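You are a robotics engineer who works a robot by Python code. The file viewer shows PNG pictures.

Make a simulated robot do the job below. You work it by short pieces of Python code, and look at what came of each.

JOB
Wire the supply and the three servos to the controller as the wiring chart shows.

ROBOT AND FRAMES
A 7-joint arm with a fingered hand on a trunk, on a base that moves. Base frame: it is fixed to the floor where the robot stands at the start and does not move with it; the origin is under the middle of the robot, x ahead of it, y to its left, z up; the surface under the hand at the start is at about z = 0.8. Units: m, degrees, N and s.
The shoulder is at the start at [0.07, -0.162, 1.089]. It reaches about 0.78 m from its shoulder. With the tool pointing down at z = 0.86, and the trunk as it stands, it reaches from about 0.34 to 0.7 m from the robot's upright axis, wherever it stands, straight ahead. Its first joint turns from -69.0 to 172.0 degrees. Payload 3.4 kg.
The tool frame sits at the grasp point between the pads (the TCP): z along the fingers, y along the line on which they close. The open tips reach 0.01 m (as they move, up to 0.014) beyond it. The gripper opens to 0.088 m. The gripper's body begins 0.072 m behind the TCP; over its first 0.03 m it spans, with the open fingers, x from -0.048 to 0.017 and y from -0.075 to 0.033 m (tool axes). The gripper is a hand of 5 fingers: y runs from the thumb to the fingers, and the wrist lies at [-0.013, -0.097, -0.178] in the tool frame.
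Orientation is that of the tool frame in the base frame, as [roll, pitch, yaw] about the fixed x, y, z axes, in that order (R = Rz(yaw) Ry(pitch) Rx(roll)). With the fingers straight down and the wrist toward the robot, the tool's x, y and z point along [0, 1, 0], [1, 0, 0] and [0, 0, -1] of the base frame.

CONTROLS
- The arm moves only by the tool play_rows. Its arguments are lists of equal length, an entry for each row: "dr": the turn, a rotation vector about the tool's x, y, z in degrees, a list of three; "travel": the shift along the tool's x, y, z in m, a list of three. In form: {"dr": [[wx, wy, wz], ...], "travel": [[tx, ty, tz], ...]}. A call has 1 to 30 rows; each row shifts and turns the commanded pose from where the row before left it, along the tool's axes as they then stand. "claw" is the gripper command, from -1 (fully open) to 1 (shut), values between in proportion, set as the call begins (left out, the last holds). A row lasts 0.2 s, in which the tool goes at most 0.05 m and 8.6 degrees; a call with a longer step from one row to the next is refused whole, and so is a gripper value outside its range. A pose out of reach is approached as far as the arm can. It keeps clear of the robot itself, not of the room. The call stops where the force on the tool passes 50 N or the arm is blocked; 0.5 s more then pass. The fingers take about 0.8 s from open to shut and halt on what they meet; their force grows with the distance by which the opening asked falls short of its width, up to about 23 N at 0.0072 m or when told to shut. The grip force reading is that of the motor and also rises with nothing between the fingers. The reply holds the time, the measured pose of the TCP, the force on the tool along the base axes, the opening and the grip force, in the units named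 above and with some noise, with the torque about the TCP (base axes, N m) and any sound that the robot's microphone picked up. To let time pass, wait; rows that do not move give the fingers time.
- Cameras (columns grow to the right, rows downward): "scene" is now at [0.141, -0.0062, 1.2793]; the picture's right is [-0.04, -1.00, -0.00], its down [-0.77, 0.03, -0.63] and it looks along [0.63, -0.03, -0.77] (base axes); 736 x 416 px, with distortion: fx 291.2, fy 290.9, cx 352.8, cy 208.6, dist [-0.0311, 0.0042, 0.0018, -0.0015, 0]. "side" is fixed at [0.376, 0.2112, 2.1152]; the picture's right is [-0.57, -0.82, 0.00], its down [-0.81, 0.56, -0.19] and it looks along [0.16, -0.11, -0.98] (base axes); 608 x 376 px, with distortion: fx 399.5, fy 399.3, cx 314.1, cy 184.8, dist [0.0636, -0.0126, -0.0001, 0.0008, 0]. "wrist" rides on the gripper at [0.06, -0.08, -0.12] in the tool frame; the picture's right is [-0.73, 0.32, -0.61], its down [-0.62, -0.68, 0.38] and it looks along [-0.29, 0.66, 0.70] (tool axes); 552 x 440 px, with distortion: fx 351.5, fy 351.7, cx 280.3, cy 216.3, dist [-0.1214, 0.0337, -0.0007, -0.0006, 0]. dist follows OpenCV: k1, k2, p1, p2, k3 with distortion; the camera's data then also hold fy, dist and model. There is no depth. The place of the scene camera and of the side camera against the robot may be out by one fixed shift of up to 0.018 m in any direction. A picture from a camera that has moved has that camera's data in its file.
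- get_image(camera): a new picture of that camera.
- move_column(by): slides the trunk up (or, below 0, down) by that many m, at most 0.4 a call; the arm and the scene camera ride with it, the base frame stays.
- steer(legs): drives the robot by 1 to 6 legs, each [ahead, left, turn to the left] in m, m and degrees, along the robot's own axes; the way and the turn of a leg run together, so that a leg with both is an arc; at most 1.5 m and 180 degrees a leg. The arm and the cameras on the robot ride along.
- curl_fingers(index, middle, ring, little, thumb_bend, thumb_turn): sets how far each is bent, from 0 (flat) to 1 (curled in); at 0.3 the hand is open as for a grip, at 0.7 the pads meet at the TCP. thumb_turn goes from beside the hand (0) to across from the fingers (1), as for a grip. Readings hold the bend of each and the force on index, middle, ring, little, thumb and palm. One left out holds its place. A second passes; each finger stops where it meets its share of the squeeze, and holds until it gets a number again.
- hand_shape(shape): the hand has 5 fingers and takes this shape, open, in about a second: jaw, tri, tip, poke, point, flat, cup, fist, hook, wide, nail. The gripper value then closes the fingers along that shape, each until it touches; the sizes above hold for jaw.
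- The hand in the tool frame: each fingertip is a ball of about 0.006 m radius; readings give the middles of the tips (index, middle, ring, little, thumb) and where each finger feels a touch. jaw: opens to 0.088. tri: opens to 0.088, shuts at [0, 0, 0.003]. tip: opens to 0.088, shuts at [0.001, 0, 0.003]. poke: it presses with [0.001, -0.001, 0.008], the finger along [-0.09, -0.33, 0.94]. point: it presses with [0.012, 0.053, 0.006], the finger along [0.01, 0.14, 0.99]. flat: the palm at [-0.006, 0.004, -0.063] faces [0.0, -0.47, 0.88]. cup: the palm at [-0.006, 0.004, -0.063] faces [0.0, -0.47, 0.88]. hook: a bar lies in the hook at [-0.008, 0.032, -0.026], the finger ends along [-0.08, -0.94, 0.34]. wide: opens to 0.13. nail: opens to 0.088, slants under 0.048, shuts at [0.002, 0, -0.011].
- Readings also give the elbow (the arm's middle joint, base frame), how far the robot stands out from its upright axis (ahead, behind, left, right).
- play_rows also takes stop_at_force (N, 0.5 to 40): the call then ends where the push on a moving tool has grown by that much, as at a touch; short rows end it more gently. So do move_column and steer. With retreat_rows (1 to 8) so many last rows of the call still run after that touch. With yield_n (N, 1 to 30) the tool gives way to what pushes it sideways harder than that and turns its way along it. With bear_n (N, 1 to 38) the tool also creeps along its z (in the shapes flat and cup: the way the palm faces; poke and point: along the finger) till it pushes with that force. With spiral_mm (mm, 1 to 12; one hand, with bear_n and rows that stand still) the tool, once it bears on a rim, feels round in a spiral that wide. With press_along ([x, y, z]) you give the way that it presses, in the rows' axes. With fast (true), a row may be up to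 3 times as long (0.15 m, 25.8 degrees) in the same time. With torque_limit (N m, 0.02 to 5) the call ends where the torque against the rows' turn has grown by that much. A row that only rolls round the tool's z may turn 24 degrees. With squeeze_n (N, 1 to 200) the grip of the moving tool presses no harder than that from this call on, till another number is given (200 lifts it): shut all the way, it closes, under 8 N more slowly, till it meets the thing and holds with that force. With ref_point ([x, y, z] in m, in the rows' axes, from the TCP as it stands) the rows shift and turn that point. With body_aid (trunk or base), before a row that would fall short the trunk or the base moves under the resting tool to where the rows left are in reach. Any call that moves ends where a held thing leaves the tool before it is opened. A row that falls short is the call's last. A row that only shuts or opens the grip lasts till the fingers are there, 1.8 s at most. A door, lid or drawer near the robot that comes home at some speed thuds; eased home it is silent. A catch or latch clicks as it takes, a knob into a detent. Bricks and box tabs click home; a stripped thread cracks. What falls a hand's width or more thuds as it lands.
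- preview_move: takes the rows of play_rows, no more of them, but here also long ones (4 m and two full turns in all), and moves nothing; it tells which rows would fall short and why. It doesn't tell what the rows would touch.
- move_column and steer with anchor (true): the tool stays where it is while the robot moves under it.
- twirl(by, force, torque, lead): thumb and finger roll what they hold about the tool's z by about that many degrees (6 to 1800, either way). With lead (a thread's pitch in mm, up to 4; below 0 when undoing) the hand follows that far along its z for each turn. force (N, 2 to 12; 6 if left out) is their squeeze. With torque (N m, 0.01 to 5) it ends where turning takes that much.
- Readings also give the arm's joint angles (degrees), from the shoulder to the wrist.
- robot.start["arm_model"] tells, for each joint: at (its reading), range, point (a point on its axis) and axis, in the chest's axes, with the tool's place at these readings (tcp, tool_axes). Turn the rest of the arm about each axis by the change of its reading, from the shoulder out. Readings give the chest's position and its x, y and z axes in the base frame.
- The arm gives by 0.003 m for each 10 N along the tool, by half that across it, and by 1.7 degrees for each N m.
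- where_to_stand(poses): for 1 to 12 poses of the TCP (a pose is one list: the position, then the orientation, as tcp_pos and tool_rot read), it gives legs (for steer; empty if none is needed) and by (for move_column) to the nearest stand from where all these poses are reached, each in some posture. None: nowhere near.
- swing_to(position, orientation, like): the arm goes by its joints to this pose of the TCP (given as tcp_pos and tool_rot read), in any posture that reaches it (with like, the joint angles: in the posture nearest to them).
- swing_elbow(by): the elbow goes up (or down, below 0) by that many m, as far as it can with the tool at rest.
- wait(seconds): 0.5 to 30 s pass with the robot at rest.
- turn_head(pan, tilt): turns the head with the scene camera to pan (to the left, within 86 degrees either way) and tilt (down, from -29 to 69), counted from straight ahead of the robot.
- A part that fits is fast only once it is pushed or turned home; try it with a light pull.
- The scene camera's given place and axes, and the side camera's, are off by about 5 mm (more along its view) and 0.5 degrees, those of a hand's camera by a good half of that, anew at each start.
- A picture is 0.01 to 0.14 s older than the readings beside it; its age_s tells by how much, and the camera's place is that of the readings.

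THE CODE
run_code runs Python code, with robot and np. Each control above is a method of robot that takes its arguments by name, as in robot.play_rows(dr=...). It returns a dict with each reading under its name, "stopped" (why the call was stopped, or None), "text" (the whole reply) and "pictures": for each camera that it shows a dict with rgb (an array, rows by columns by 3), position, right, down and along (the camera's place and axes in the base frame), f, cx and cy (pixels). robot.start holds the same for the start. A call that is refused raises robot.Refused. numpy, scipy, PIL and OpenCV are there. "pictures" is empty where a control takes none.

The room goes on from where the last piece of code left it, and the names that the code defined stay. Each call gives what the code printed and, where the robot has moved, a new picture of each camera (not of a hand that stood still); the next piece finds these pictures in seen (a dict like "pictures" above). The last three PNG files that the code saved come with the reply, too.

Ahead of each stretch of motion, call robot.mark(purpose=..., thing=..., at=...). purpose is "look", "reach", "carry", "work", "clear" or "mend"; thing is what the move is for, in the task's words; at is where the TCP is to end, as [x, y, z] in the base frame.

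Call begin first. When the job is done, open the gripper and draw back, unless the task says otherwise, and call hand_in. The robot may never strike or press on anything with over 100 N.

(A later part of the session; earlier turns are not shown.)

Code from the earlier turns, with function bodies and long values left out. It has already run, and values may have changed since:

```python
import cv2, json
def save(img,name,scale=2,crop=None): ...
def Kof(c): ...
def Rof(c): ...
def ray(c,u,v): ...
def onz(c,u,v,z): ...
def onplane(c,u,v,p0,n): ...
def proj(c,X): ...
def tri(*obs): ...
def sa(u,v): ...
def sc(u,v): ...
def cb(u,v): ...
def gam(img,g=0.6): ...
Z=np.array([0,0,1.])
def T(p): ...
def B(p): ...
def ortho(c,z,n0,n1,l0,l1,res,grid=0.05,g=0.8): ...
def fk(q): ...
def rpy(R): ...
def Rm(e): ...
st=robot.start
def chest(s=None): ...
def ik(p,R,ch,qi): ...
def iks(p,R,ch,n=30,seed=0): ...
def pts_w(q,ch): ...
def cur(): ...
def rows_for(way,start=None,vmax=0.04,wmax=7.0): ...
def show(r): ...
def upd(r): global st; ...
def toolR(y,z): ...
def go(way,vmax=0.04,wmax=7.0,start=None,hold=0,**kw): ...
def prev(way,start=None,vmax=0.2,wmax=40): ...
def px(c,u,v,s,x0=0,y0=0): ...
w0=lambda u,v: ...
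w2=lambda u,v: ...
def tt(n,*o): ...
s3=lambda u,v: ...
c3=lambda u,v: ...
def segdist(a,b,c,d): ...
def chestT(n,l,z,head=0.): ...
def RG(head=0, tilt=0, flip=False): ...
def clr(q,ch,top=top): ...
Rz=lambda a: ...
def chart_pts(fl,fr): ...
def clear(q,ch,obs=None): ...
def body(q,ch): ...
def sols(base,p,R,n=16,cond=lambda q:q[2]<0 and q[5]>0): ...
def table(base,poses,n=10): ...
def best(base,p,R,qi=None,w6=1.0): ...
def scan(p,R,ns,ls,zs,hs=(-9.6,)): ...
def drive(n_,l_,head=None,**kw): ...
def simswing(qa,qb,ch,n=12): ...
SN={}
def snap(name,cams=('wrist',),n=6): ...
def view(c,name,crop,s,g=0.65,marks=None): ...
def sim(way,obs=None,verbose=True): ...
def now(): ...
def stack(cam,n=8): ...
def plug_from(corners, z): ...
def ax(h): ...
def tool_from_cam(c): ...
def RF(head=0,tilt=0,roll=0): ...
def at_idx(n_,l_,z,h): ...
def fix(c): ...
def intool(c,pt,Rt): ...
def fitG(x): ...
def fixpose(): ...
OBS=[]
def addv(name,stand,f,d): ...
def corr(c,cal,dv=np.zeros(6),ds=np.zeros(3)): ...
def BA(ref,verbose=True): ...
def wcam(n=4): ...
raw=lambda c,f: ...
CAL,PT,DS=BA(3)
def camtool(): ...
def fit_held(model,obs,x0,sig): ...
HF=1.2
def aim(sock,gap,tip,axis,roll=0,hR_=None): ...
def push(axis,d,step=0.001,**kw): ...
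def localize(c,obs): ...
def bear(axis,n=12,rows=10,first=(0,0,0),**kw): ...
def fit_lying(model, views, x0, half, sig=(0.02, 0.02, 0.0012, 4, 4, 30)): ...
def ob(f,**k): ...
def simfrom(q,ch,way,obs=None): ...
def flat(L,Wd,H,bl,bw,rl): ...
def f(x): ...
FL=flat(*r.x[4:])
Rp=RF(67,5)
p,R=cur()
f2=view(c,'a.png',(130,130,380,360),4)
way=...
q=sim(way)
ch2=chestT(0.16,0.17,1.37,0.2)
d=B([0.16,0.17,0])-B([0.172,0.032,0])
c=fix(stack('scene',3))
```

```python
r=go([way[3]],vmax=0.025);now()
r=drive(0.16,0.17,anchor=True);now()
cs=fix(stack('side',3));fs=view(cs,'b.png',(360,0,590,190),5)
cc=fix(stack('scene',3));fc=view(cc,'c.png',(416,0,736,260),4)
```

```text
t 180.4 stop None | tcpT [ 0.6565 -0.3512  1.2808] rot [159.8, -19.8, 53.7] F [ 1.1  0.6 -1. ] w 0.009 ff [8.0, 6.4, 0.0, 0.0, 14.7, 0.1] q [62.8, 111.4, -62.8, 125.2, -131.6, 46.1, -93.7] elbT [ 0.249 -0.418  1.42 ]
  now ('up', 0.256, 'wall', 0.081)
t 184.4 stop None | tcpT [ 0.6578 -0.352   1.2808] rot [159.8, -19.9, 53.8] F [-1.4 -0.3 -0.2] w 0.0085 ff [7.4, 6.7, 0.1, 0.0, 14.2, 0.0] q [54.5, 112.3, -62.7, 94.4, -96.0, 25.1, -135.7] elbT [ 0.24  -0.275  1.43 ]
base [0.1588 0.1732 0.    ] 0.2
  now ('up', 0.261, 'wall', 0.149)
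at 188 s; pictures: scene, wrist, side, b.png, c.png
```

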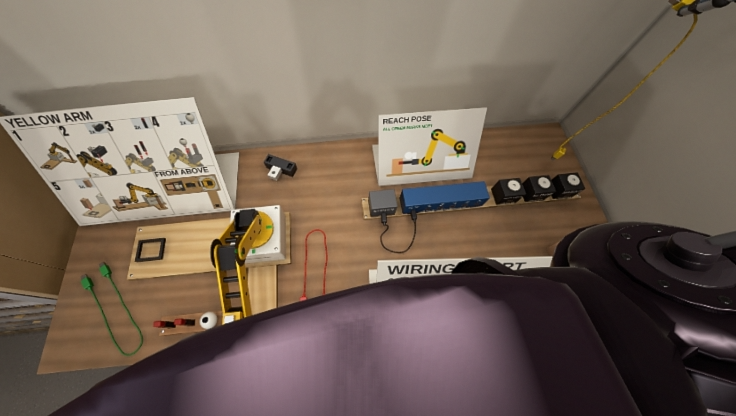

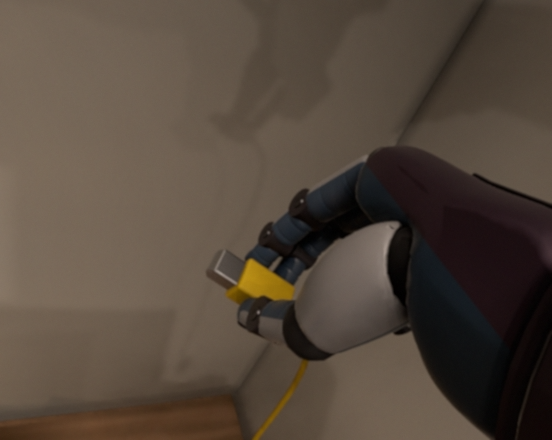

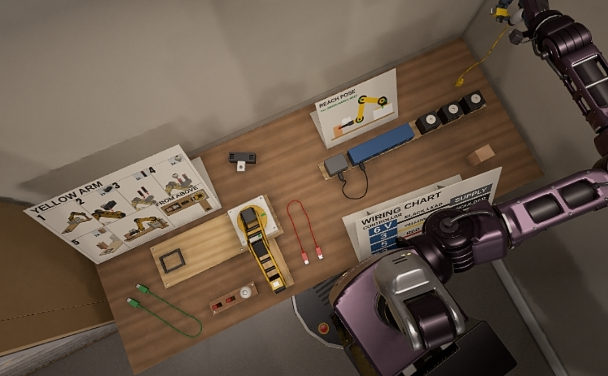

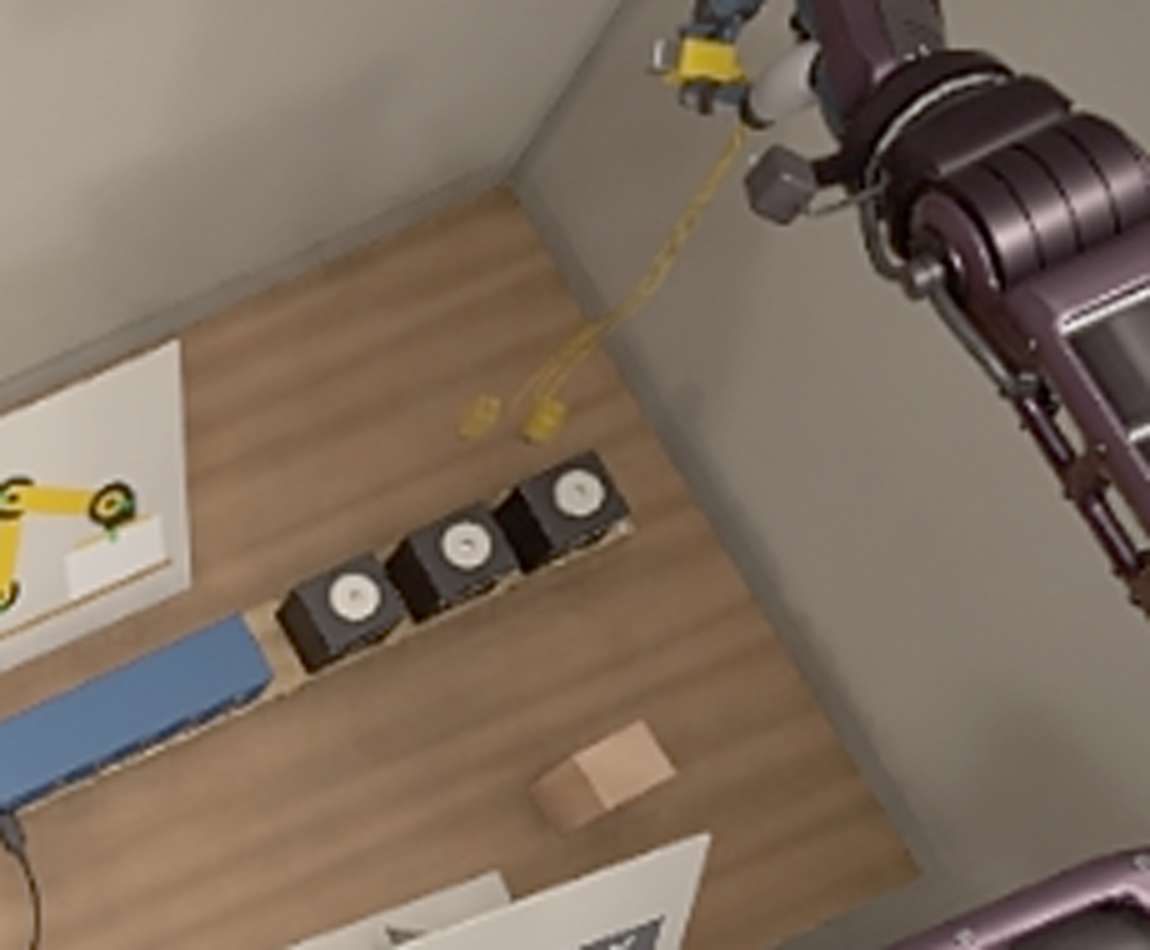

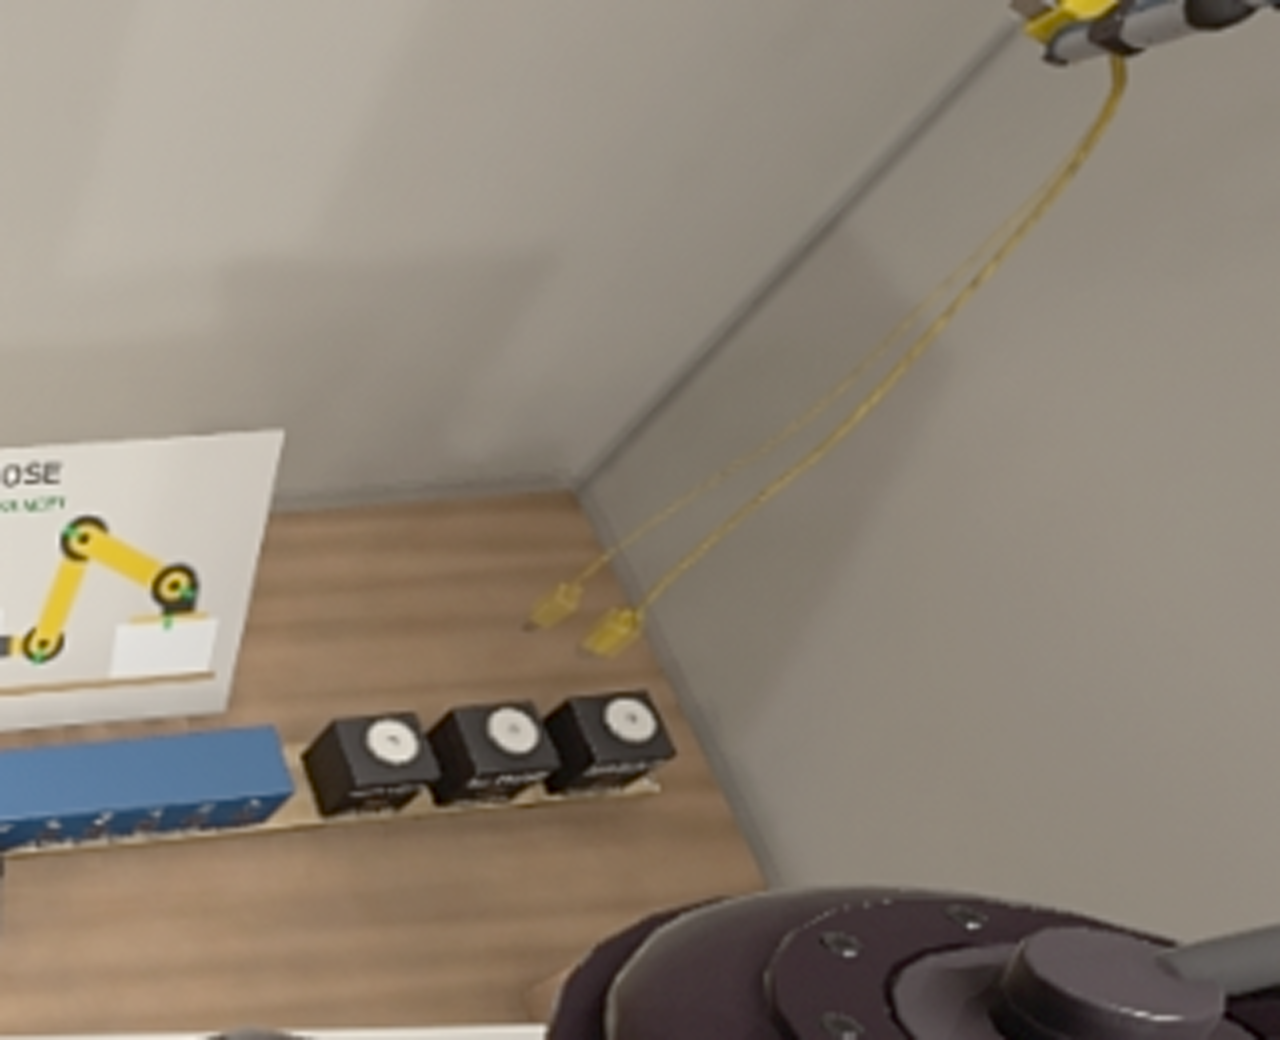

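```python
def ycent(c,box,thr=40):
    x0,y0,x1,y1=box;im=c['rgb'][y0:y1,x0:x1].astype(float);m=(im[...,0]+im[...,1])/2-im[...,2]*1.6
    m=cv2.GaussianBlur(m,(0,0),1.5);v,u=np.unravel_index(m.argmax(),m.shape);return (c,x0+u,y0+v)
for i in range(5):
    a=fix(robot.get_image(camera='side')['pictures']['side']);b=fix(robot.get_image(camera='scene')['pictures']['scene'])
    tt('plug',ycent(a,(440,65,485,98)),ycent(b,(535,140,590,172)))
fs=view(a,'b.png',(420,30,520,130),8);fc=view(b,'c.png',(500,90,640,210),8)
```

```text
plug [ 0.6218 -0.3725  0.9544] [0.0165, 0.0165]
plug [ 0.6332 -0.3608  0.9509] [0.0022, 0.0022]
plug [ 0.6345 -0.3615  0.9482] [0.0012, 0.0012]
plug [ 0.6345 -0.3615  0.9482] [0.0012, 0.0012]
plug [ 0.6345 -0.3615  0.9482] [0.0012, 0.0012]
at 192 s; pictures: b.png, c.png
```

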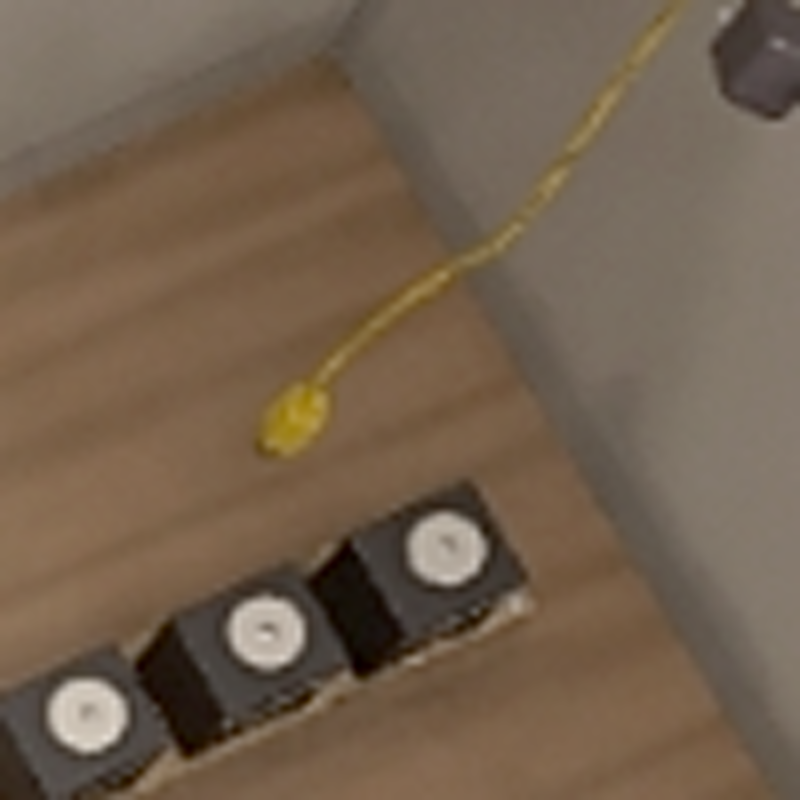

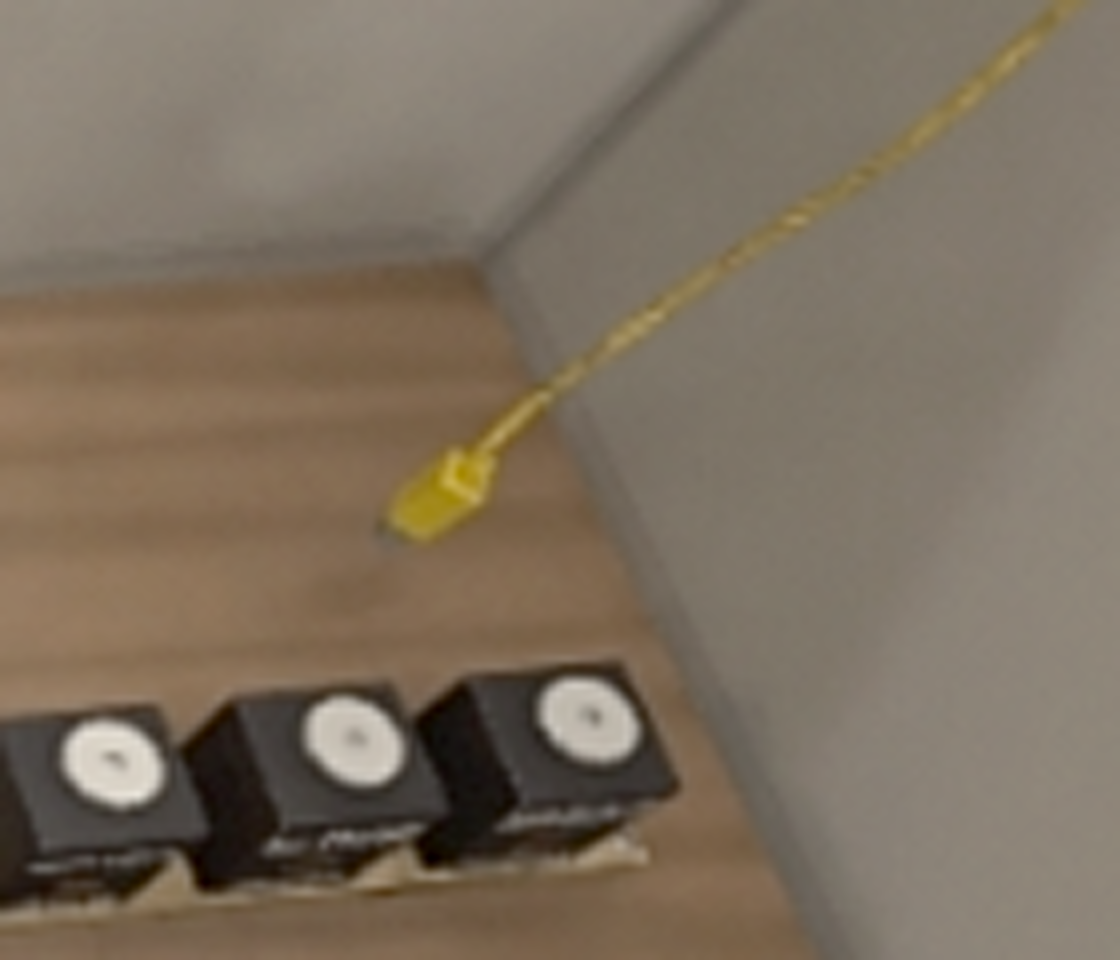

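```python
for hd in (-90,-60):
  print('head',hd);scan([0.49,-0.33,0.812],RF(hd,5),[0.16],[0.17,0.1,0.03],[1.37],hs=(0.2,))
print('shoulder');scan([0.535,-0.268,0.837],RF(1,5),[0.16],[0.17,0.1,0.03],[1.37],hs=(0.2,))
way=[(B([0.53,-0.36,1.25]),RF(70,15,-10)),(B([0.515,-0.36,1.165]),RF(75,10)),(B([0.51,-0.25,1.125]),RF(70,10)),(B([0.51,-0.12,1.06]),RF(45,5,10)),(B([0.505,-0.08,0.96]),RF(20,3,5)),(B([0.51,-0.11,0.87]),RF(1,5))]
q=sim(way);r=prev(way)
```

```text
head -90
(0.16, 0.17, 1.37, 0.2) ERR [  37.   44. -115.   12.  -56.   69.  -24.] [ 0.42 -0.14  1.17] ('up', 0.069, 'wall', 0.17)
(0.16, 0.1, 1.37, 0.2)  [  48.   42. -138.   28.  -41.   66.  -14.] [ 0.45 -0.21  1.19] ('up', 0.105, 'wall', 0.156)
(0.16, 0.03, 1.37, 0.2)  [  59.   41. -147.   51.  -45.   56.    3.] [ 0.48 -0.27  1.23] ('fing', 0.113, 'wall', 0.156)
head -60
(0.16, 0.17, 1.37, 0.2)  [  47.   46. -141.   32.  -57.   52.  -30.] [ 0.44 -0.16  1.2 ] ('up', 0.103, 'wall', 0.199)
(0.16, 0.1, 1.37, 0.2)  [  59.   46. -147.   55.  -70.   49.   -8.] [ 0.47 -0.22  1.23] ('fing', 0.123, 'wall', 0.199)
(0.16, 0.03, 1.37, 0.2)  [  63.   42. -147.   66.  -77.   51.    8.] [ 0.49 -0.27  1.24] ('fing', 0.123, 'wall', 0.199)
shoulder
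(0.16, 0.17, 1.37, 0.2)  [  65.   56. -147.   79. -140.   46.   -3.] [ 0.45 -0.19  1.27] ('fore2', 0.103, 'wall', 0.234)
(0.16, 0.1, 1.37, 0.2)  [  67.   50. -147.   87. -139.   56.    3.] [ 0.48 -0.24  1.27] ('fore2', 0.109, 'wall', 0.234)
(0.16, 0.03, 1.37, 0.2)  [  68.   41. -147.   92. -134.   63.    9.] [ 0.5  -0.27  1.26] ('fore2', 0.114, 'wall', 0.233)
  sim [ 0.53 -0.36  1.25] [  92.  125.  -83.   99.  -81.   50. -172.] [ 0.15 -0.27  1.36] ('thumb', 0.241, 'wall', 0.136)
  unreachable [ 0.523 -0.36   1.208] 0.84
  unreachable [ 0.515 -0.36   1.165] 1.71
  sim [ 0.515 -0.36   1.165] [  95.  122.  -96.  100.  -90.   51. -172.] [ 0.17 -0.27  1.35] ('thumb', 0.178, 'wall', 0.146)
  sim [ 0.51  -0.25   1.125] [  99.  127. -108.  123. -112.   47. -144.] [ 0.14 -0.26  1.33] ('thumb', 0.141, 'wall', 0.224)
  sim [ 0.51 -0.12  1.06] [ 108.  100. -138.  140. -144.   76.  -71.] [ 0.28 -0.28  1.33] ('hand', 0.119, 'wall', 0.216)
  sim [ 0.505 -0.08   0.96 ] [  86.   59. -146.  129. -146.   81.   -6.] [ 0.47 -0.2   1.33] ('hand', 0.072, 'wall', 0.303)
  sim [ 0.51 -0.11  0.87] [  69.   49. -139.  106. -139.   75.    9.] [ 0.49 -0.16  1.27] ('fore2', 0.073, 'wall', 0.341)
  worst ('fore2', 0.064) wall 0.136
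would fall short: row 2 (row 2: joint 7 at its end (1 is at the shoulder); short by 0.069 m and 11.0 degrees; another posture of the arm reaches the last pose; with body_aid the robot looks for a place from which the rows are in reach)
fingertips at the last pose, as now bent (base frame): [[0.492, -0.203, 0.867], [0.477, -0.202, 0.866], [0.46, -0.185, 0.923], [0.45, -0.181, 0.926], [0.487, -0.179, 0.868]]
at 192 s; pictures: scene, wrist, side
```

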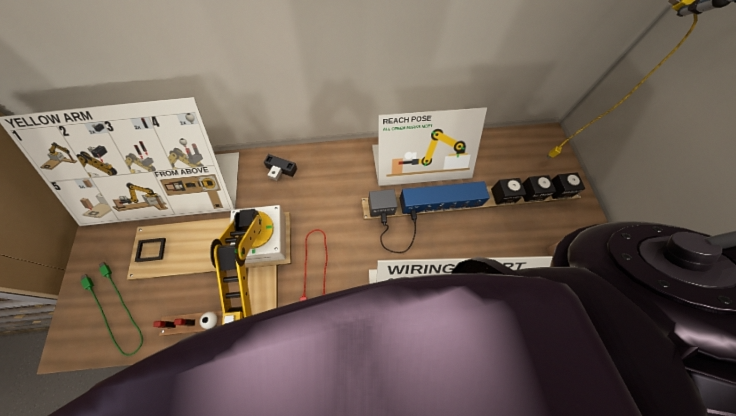

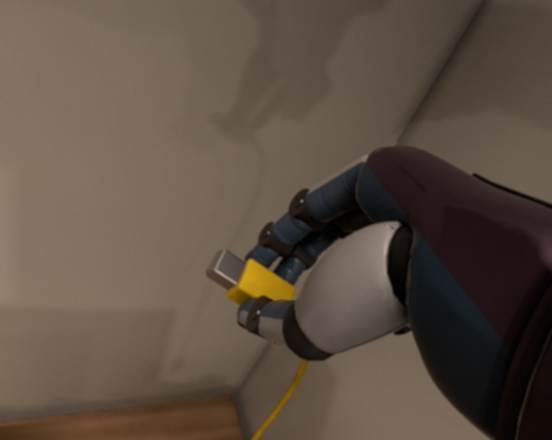

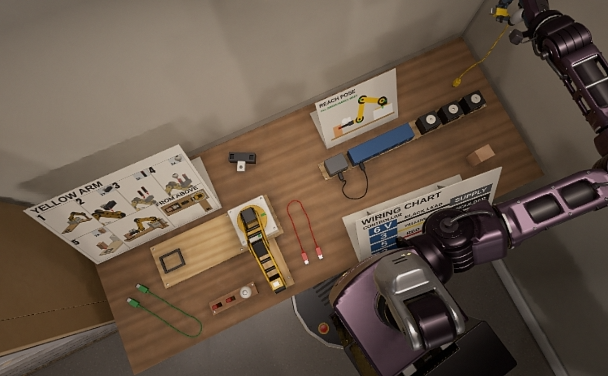

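```python
print(st['chest position'],st['joint angles'])
way=[(B([0.535,-0.35,1.26]),RF(60,20,-15)),(B([0.518,-0.35,1.165]),RF(60,15,-5)),(B([0.51,-0.25,1.125]),RF(62,10)),(B([0.51,-0.12,1.06]),RF(45,5,10)),(B([0.505,-0.08,0.96]),RF(20,3,5)),(B([0.51,-0.11,0.87]),RF(1,5))]
q=sim(way);r=prev(way)
```

```text
[0.1851, 0.1402, 1.3644] [54.5, 112.3, -62.7, 94.4, -96.0, 25.1, -135.7]
  sim [ 0.535 -0.35   1.26 ] [  64.  131.  -79.  109.  -82.   22. -149.] [ 0.14 -0.25  1.45] ('thumb', 0.249, 'wall', 0.145)
  sim [ 0.518 -0.35   1.165] [  62.  125.  -90.  105.  -84.   20. -153.] [ 0.17 -0.27  1.43] ('thumb', 0.177, 'wall', 0.145)
  sim [ 0.51  -0.25   1.125] [  74.  123.  -98.  126. -125.   36. -116.] [ 0.16 -0.27  1.4 ] ('thumb', 0.142, 'wall', 0.224)
  sim [ 0.51 -0.12  1.06] [  78.   97. -111.  140. -144.   73.  -66.] [ 0.29 -0.28  1.36] ('hand', 0.119, 'wall', 0.216)
  sim [ 0.505 -0.08   0.96 ] [  86.   59. -146.  129. -146.   81.   -6.] [ 0.47 -0.2   1.33] ('hand', 0.072, 'wall', 0.303)
  sim [ 0.51 -0.11  0.87] [  69.   49. -139.  106. -139.   75.    9.] [ 0.49 -0.16  1.27] ('fore2', 0.073, 'wall', 0.341)
  worst ('fore2', 0.064) wall 0.145
every row is in reach
fingertips at the last pose, as now bent (base frame): [[0.492, -0.203, 0.867], [0.477, -0.202, 0.866], [0.46, -0.185, 0.923], [0.45, -0.181, 0.926], [0.487, -0.179, 0.868]]
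at 192 s; pictures: scene, wrist, side
```

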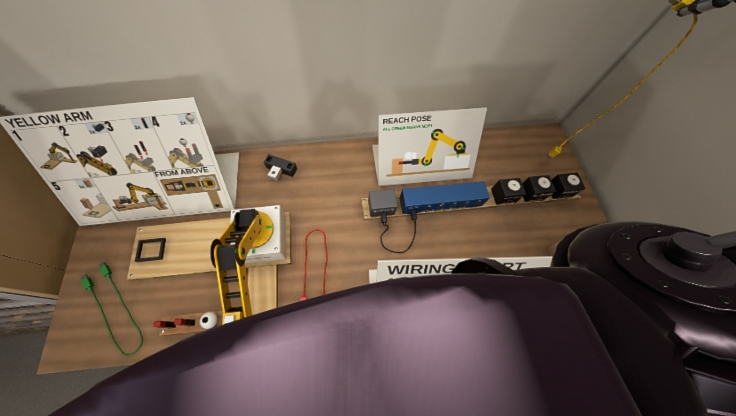

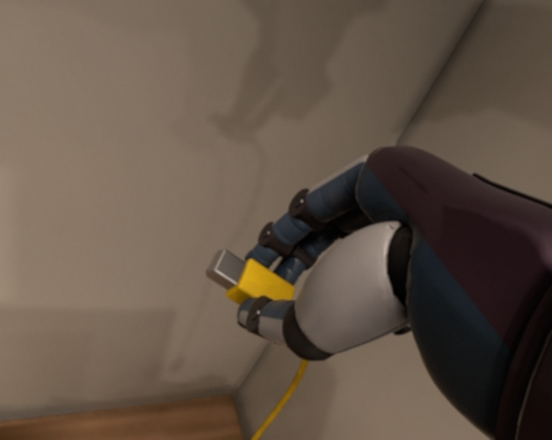

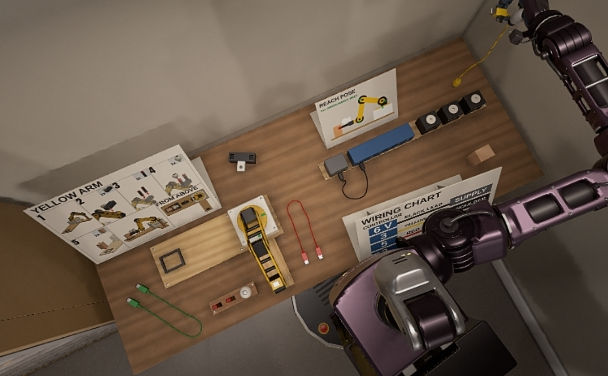

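```python
r=go([(B([0.525,-0.35,1.27]),RF(60,20,-15),0.0112),(B([0.515,-0.35,1.175]),RF(60,15,-5),0.016)]);now()
for i in range(3):
    a=fix(robot.get_image(camera='side')['pictures']['side']);b=fix(robot.get_image(camera='scene')['pictures']['scene'])
fs=view(a,'b.png',(410,70,530,190),7);fc=view(b,'c.png',(470,130,640,270),7)
print(proj(a,B([[0.492,-0.36,0.84]])),proj(b,B([[0.492,-0.36,0.84]])))
```

```text
t 196.2 stop None | tcpT [ 0.5147 -0.3487  1.1754] rot [174.9, -15.3, 50.1] F [ 0.2  0.6 -0.1] w 0.0085 ff [7.4, 6.8, 0.0, 0.0, 14.0, 0.0] q [60.5, 126.5, -88.2, 106.7, -82.9, 19.8, -152.8] elbT [ 0.163 -0.259  1.444]
  now ('thumb', 0.179, 'wall', 0.148)
[[465.2838 133.3852]] [[549.0729 219.4962]]
at 196 s; pictures: scene, wrist, side, b.png, c.png
```

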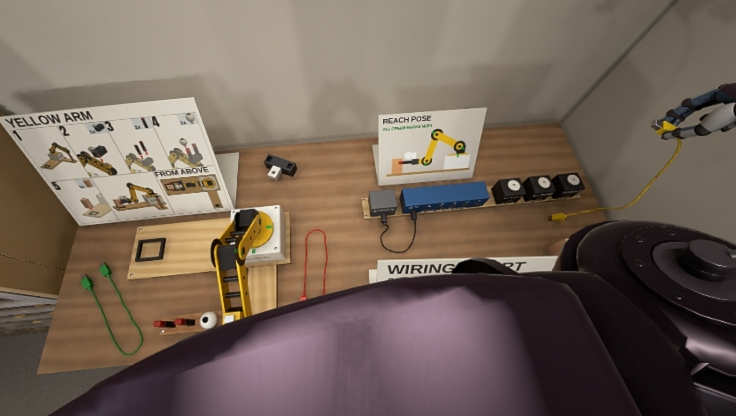

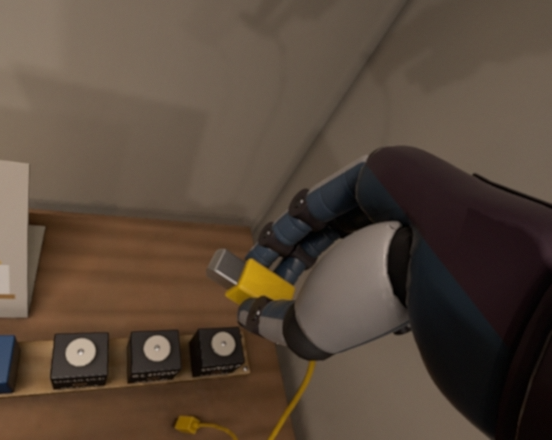

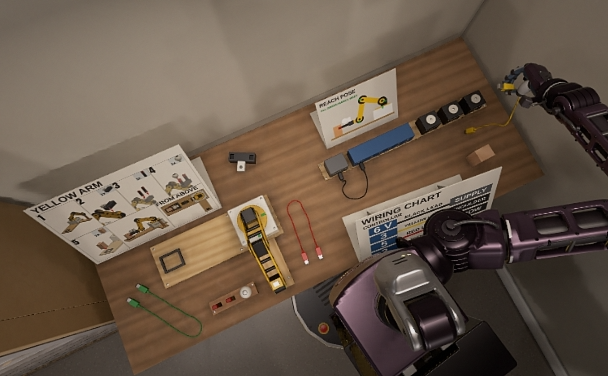

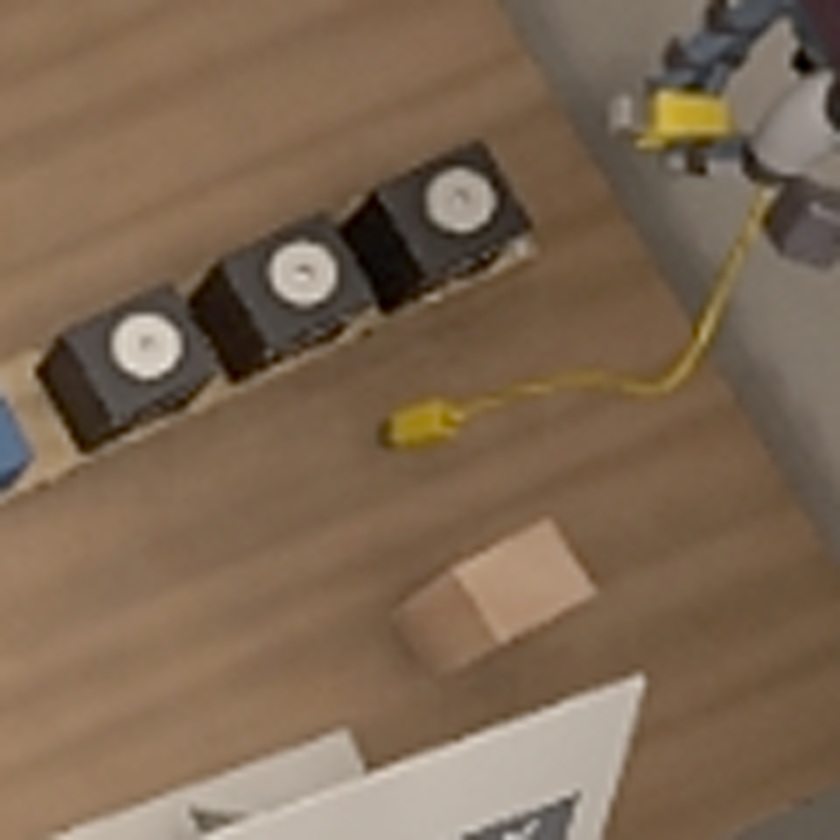

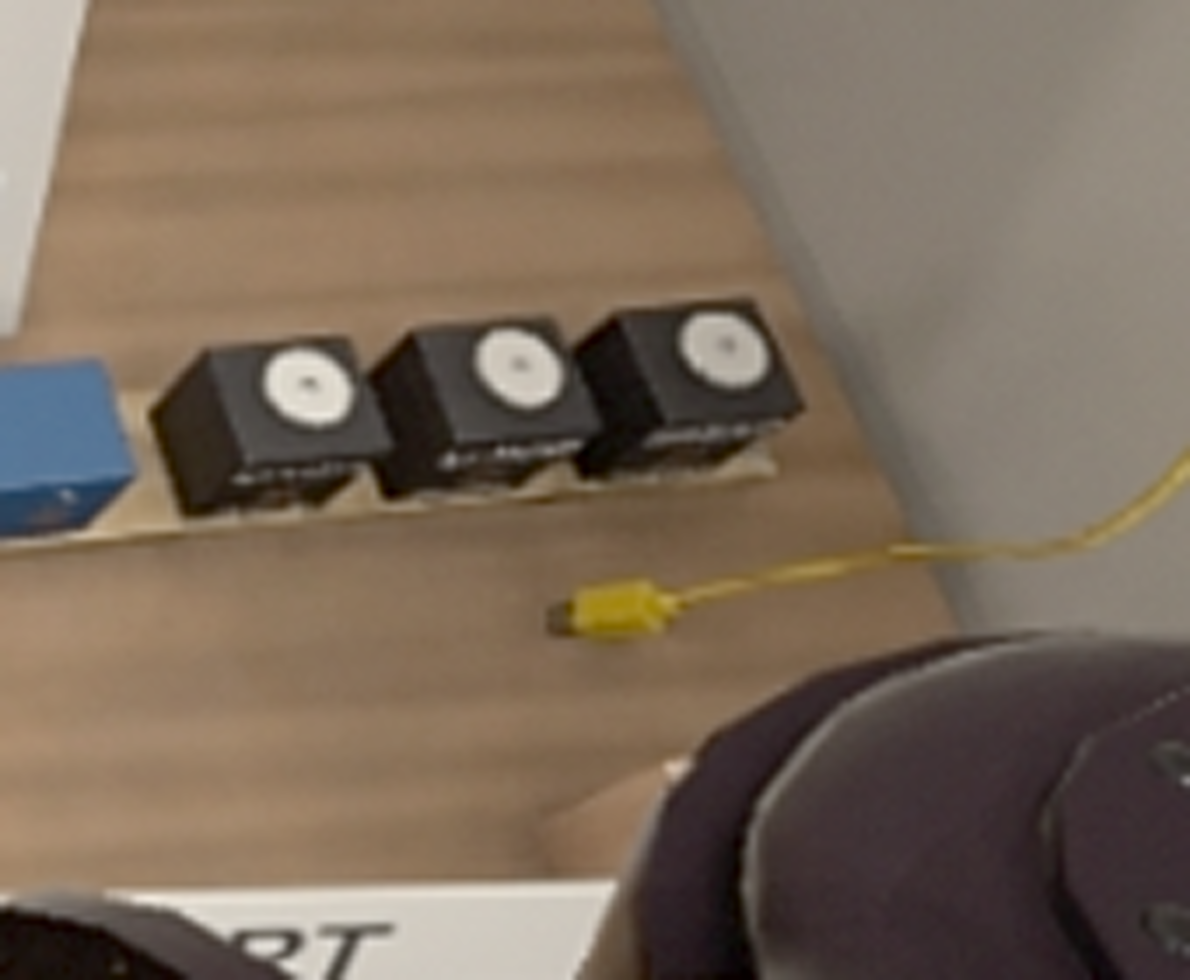

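```python
tt('tip',fs(385,437),fc(553,622));tt('rear',fs(470,410),fc(685,600));tt('body',fs(422,424),fc(620,608));tt('kink',fs(665,388),fc(1070,545))
snap('y2',n=6);c=corr(SN['y2']['wrist'],CAL)
fy2=view(SN['y2']['wrist'],'a.png',(0,310,280,440),5,g=0.55)
fw=view(c,'b.png',(160,390,260,440),10)
print([ (V[0],V[1],list(V[3])) for V in OBS])
```

```text
tip [ 0.4974 -0.3632  0.8348] [0.0007, 0.0007]
rear [ 0.487  -0.3832  0.8761] [0.0002, 0.0002]
body [ 0.4912 -0.3676  0.8636] [0.0013, 0.0013]
kink [ 0.4429 -0.3802  1.0216] [0.0005, 0.0005]
[('W', 0, ['sBR', 'sFR', 'sBL', 'sFRb', 'cBL', 'cFL', 'cFLb', 'v6', 's1', 's2', 's3', 's4', 's5', 'rBL', 'rBR', 'h1']), ('W2', 0, ['sBR', 'sFR', 'sBL', 'sFL', 'cBL', 'cFL', 'rBL', 'scrF', 'scrB']), ('W3', 0, ['sBL', 'sBR', 'sFR', 'sFL', 'sFRb', 'cBL', 'cFL', 'cFLb', 'v6', 'vs', 's1', 'rBL', 'scrB', 'scrF']), ('c2', 2, ['sBL', 'sBR', 'sFR', 'cBL', 'cFL', 'cBR', 'cFR', 'scrB', 'scrF', 'rBL', 'h1']), ('c3', 2, ['sBR', 'sFR', 'sFRb', 'cBL', 'cFL', 'cFLb', 'cBR', 'cFR', 'h1', 'h2', 'h3', 'vs', 'v6', 's1', 's2', 's3', 's4']), ('h', 2, ['sFL', 'sFR', 'sFRb', 'cFL', 'cFLb', 'v6', 's1', 's2', 's3', 's4', 's5']), ('v1', 3, ['sFL', 'sBL', 'scrF', 'scrB', 'gRRT', 'gRLT', 'gFLT', 'gFRT', 'gRRB', 'gRel', 'gTip']), ('v2', 3, ['sBL', 'sBR', 'cBL', 'cBR', 'cFR', 'scrB', 'rBL', 'rBR', 'h1', 'h2', 'h3', 'gFRT', 'gRRT', 'gRLT', 'gFLT', 'gTip', 'gRel']), ('up', 1, ['h2', 'h3']), ('rel', 2, ['scrF', 'gRRT', 'gRLT', 'gFLT', 'gFRT', 'gRRB', 'gRel']), ('sup_a', 3, ['sFL', 'vs', 'sFRb', 'cFLb', 'scrF', 'sFR', 'sBR', 'cBL', 'cFL']), ('v6_a', 3, ['cFL', 'cBL', 'sFR', 'sBR', 'cFR', 'cFLb'])]
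at 196 s; pictures: a.png, b.png
```

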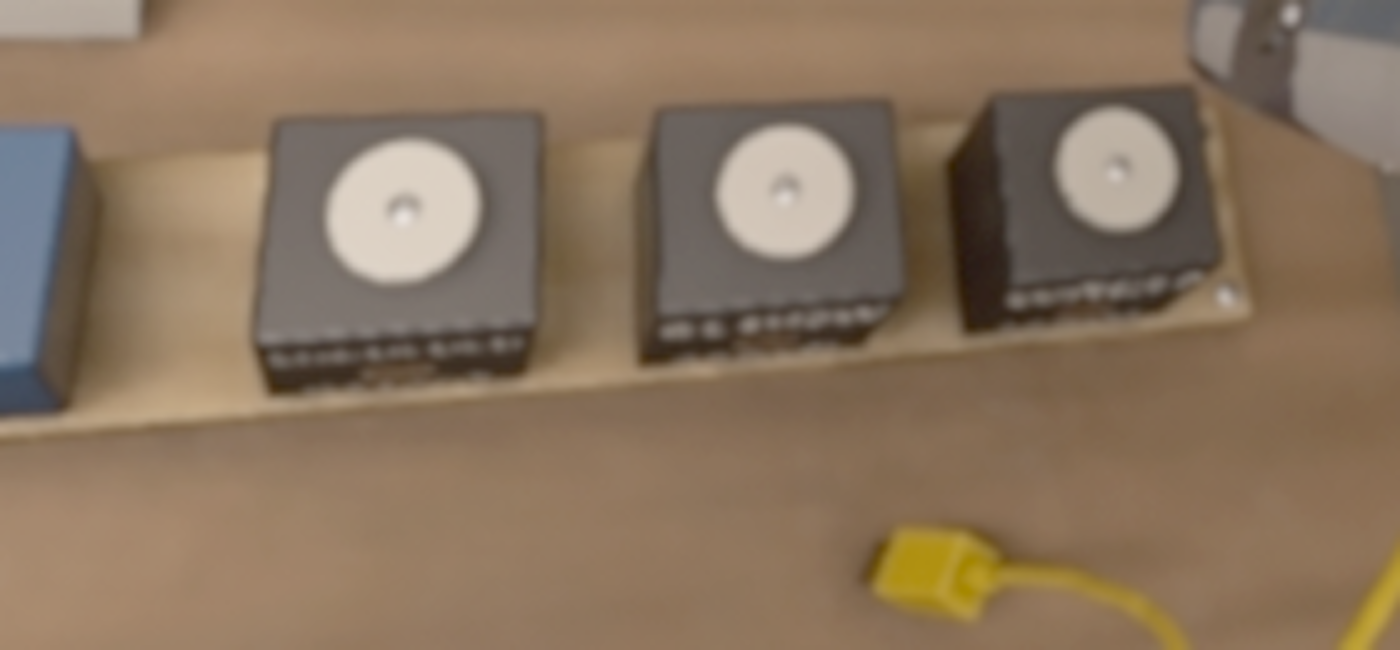

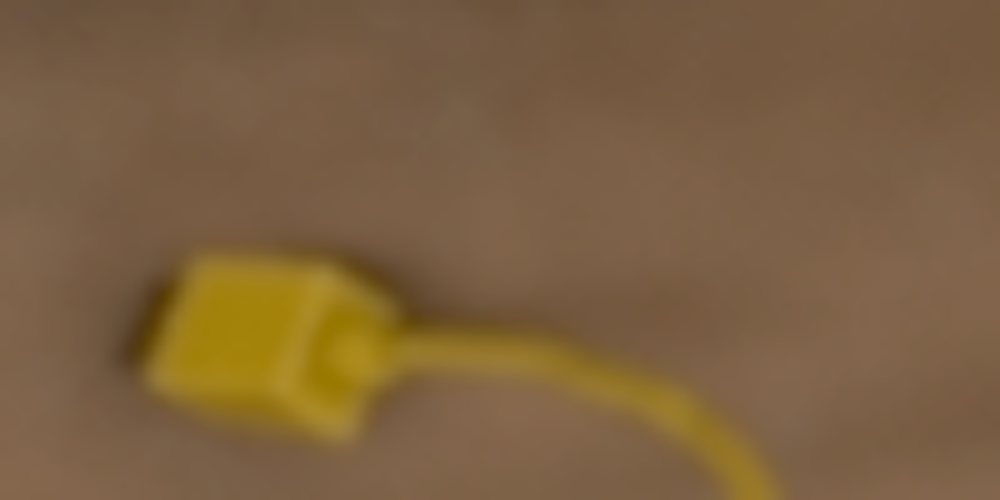

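```python
way=[(B([0.511,-0.335,1.149]),RF(62,14,-4),0.012),(B([0.507,-0.24,1.135]),RF(64,10),0.016),(B([0.505,-0.17,1.11]),RF(58,7,5),0.018),(B([0.507,-0.10,1.05]),RF(45,5,10),0.02)]
q=sim(way)
r=go(way);now()
a=fix(stack('side',2));b=fix(stack('scene',2))
fs=view(a,'b.png',(380,70,530,200),7);fc=view(b,'c.png',(440,130,620,280),7)
```

```text
sim [ 0.511 -0.335  1.149] [  59.  125.  -92.  108.  -87.   17. -151.] [ 0.17 -0.27  1.44] ('thumb', 0.16, 'wall', 0.161)
  sim [ 0.507 -0.24   1.135] [  71.  124.  -94.  128. -123.   36. -117.] [ 0.16 -0.27  1.41] ('thumb', 0.143, 'wall', 0.228)
  sim [ 0.505 -0.17   1.11 ] [  75.  114.  -99.  140. -137.   57.  -94.] [ 0.21 -0.28  1.39] ('thumb', 0.127, 'wall', 0.218)
  sim [ 0.507 -0.1    1.05 ] [  72.   92. -108.  142. -147.   75.  -60.] [ 0.32 -0.28  1.35] ('hand', 0.111, 'wall', 0.221)
  worst ('hand', 0.111) wall 0.161
t 200.7 stop None | tcpT [ 0.5064 -0.0996  1.0479] rot [-170.1, -4.5, 35.7] F [0.3 0.5 0.5] w 0.0085 ff [7.4, 7.0, 0.0, 0.0, 14.1, 0.1] q [67.1, 92.4, -103.7, 142.5, -147.7, 75.8, -59.5] elbT [ 0.32  -0.276  1.35 ]
  now ('hand', 0.108, 'wall', 0.222)
at 201 s; pictures: scene, wrist, side, b.png, c.png
```

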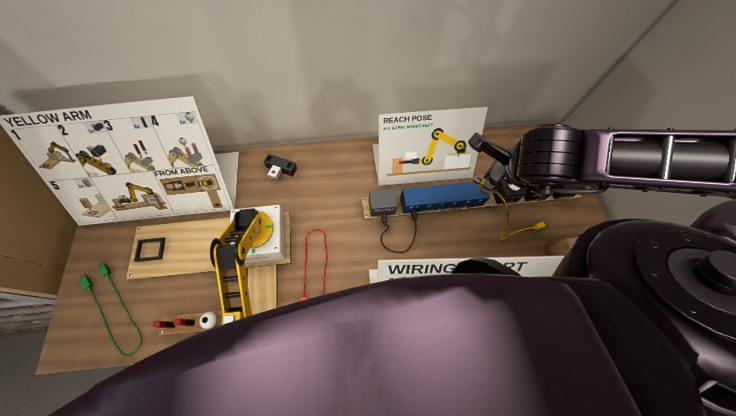

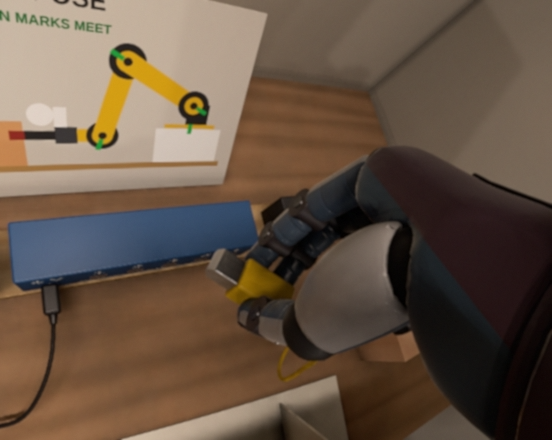

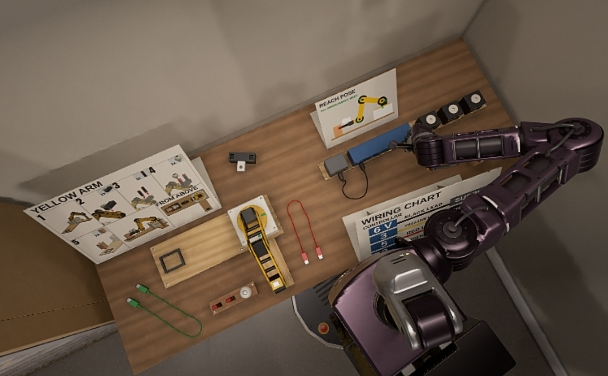

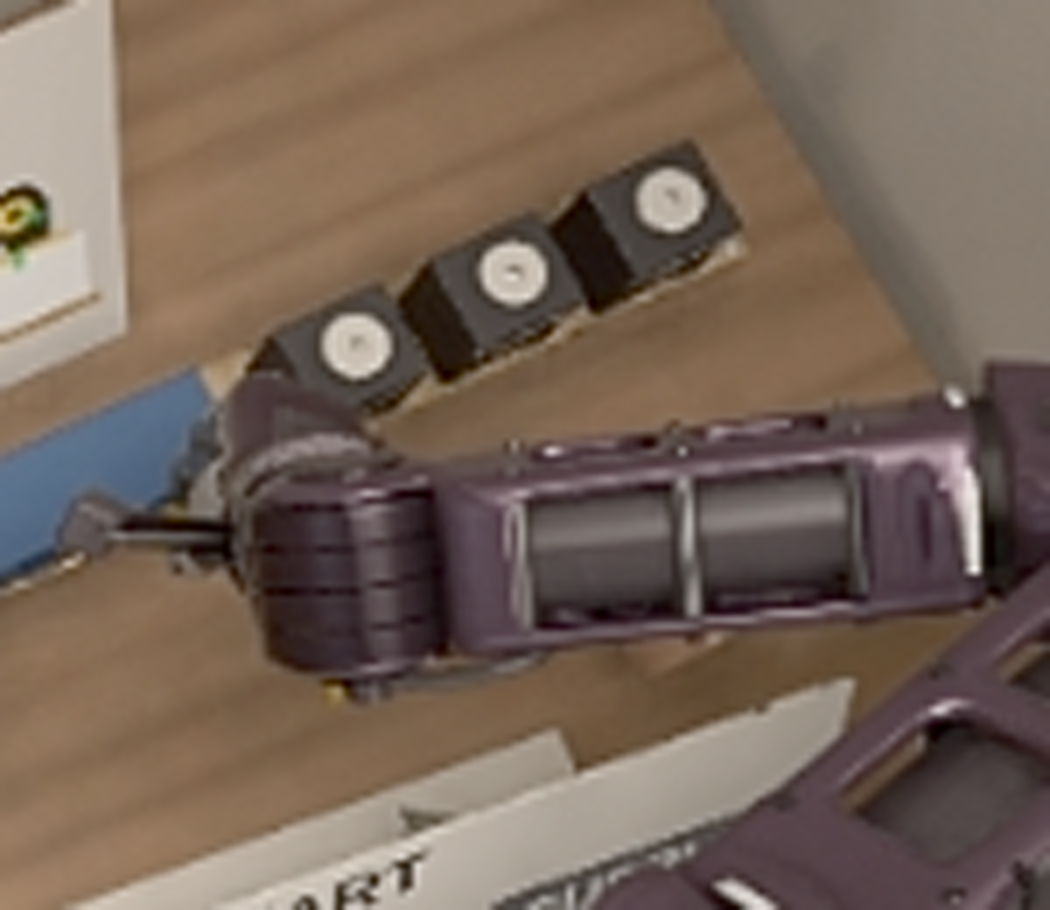

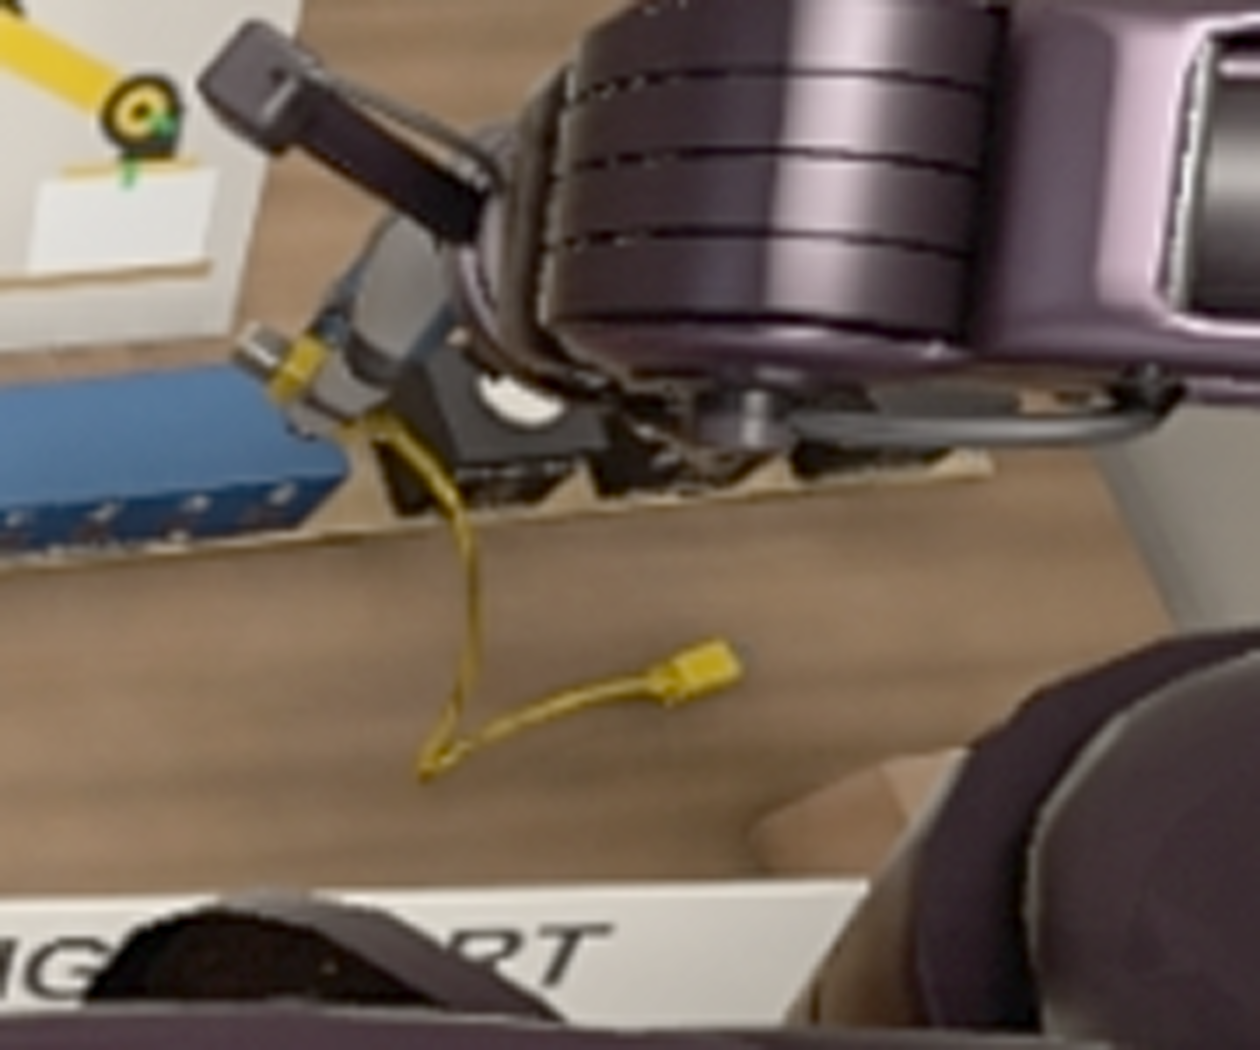

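```python
way=[(B([0.507,-0.085,0.98]),RF(32,4,8)),(B([0.503,-0.10,0.89]),RF(20,5,4))]
q=sim(way)
r=go(way,vmax=0.02);now()
snap('y3',n=8);c=SN['y3']['wrist'];cc=corr(c,CAL)
ks=['v6','s1','s2','s3','s4','s5','cFL','cFR','cBL','cBR','cFLb']
print(dict(zip(ks,proj(cc,[PT[k] for k in ks]).round(1).tolist())))
fy3=view(c,'a.png',(0,100,330,340),4,g=0.55)
b=fix(stack('scene',2));fc=view(b,'c.png',(400,130,600,280),6)
```

```text
sim [ 0.507 -0.085  0.98 ] [  73.   76. -124.  134. -154.   81.  -32.] [ 0.4  -0.25  1.32] ('hand', 0.078, 'wall', 0.252)
  sim [ 0.503 -0.1    0.89 ] [  59.   62. -124.  116. -158.   79.  -11.] [ 0.43 -0.21  1.26] ('fore2', 0.041, 'wall', 0.289)
  worst ('fore2', 0.041) wall 0.232
t 203.1 stop None | tcpT [ 0.5029 -0.0986  0.8885] rot [-175.6, -4.8, 10.4] F [ 0.1 -0.8 -0.2] w 0.0085 ff [7.3, 6.9, 0.0, 0.1, 14.1, 0.1] q [57.3, 61.8, -122.9, 115.5, -158.0, 78.8, -11.5] elbT [ 0.434 -0.211  1.262]
  now ('fore2', 0.04, 'wall', 0.292)
{'v6': [-15.9, 342.6], 's1': [70.3, 287.9], 's2': [128.9, 250.0], 's3': [177.1, 220.3], 's4': [217.0, 195.4], 's5': [251.2, 174.4], 'cFL': [-120.5, 384.5], 'cFR': [293.7, 137.4], 'cBL': [-231.7, 261.6], 'cBR': [252.0, 82.9], 'cFLb': [-68.8, 381.4]}
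at 203 s; pictures: scene, wrist, side, a.png, c.png
```

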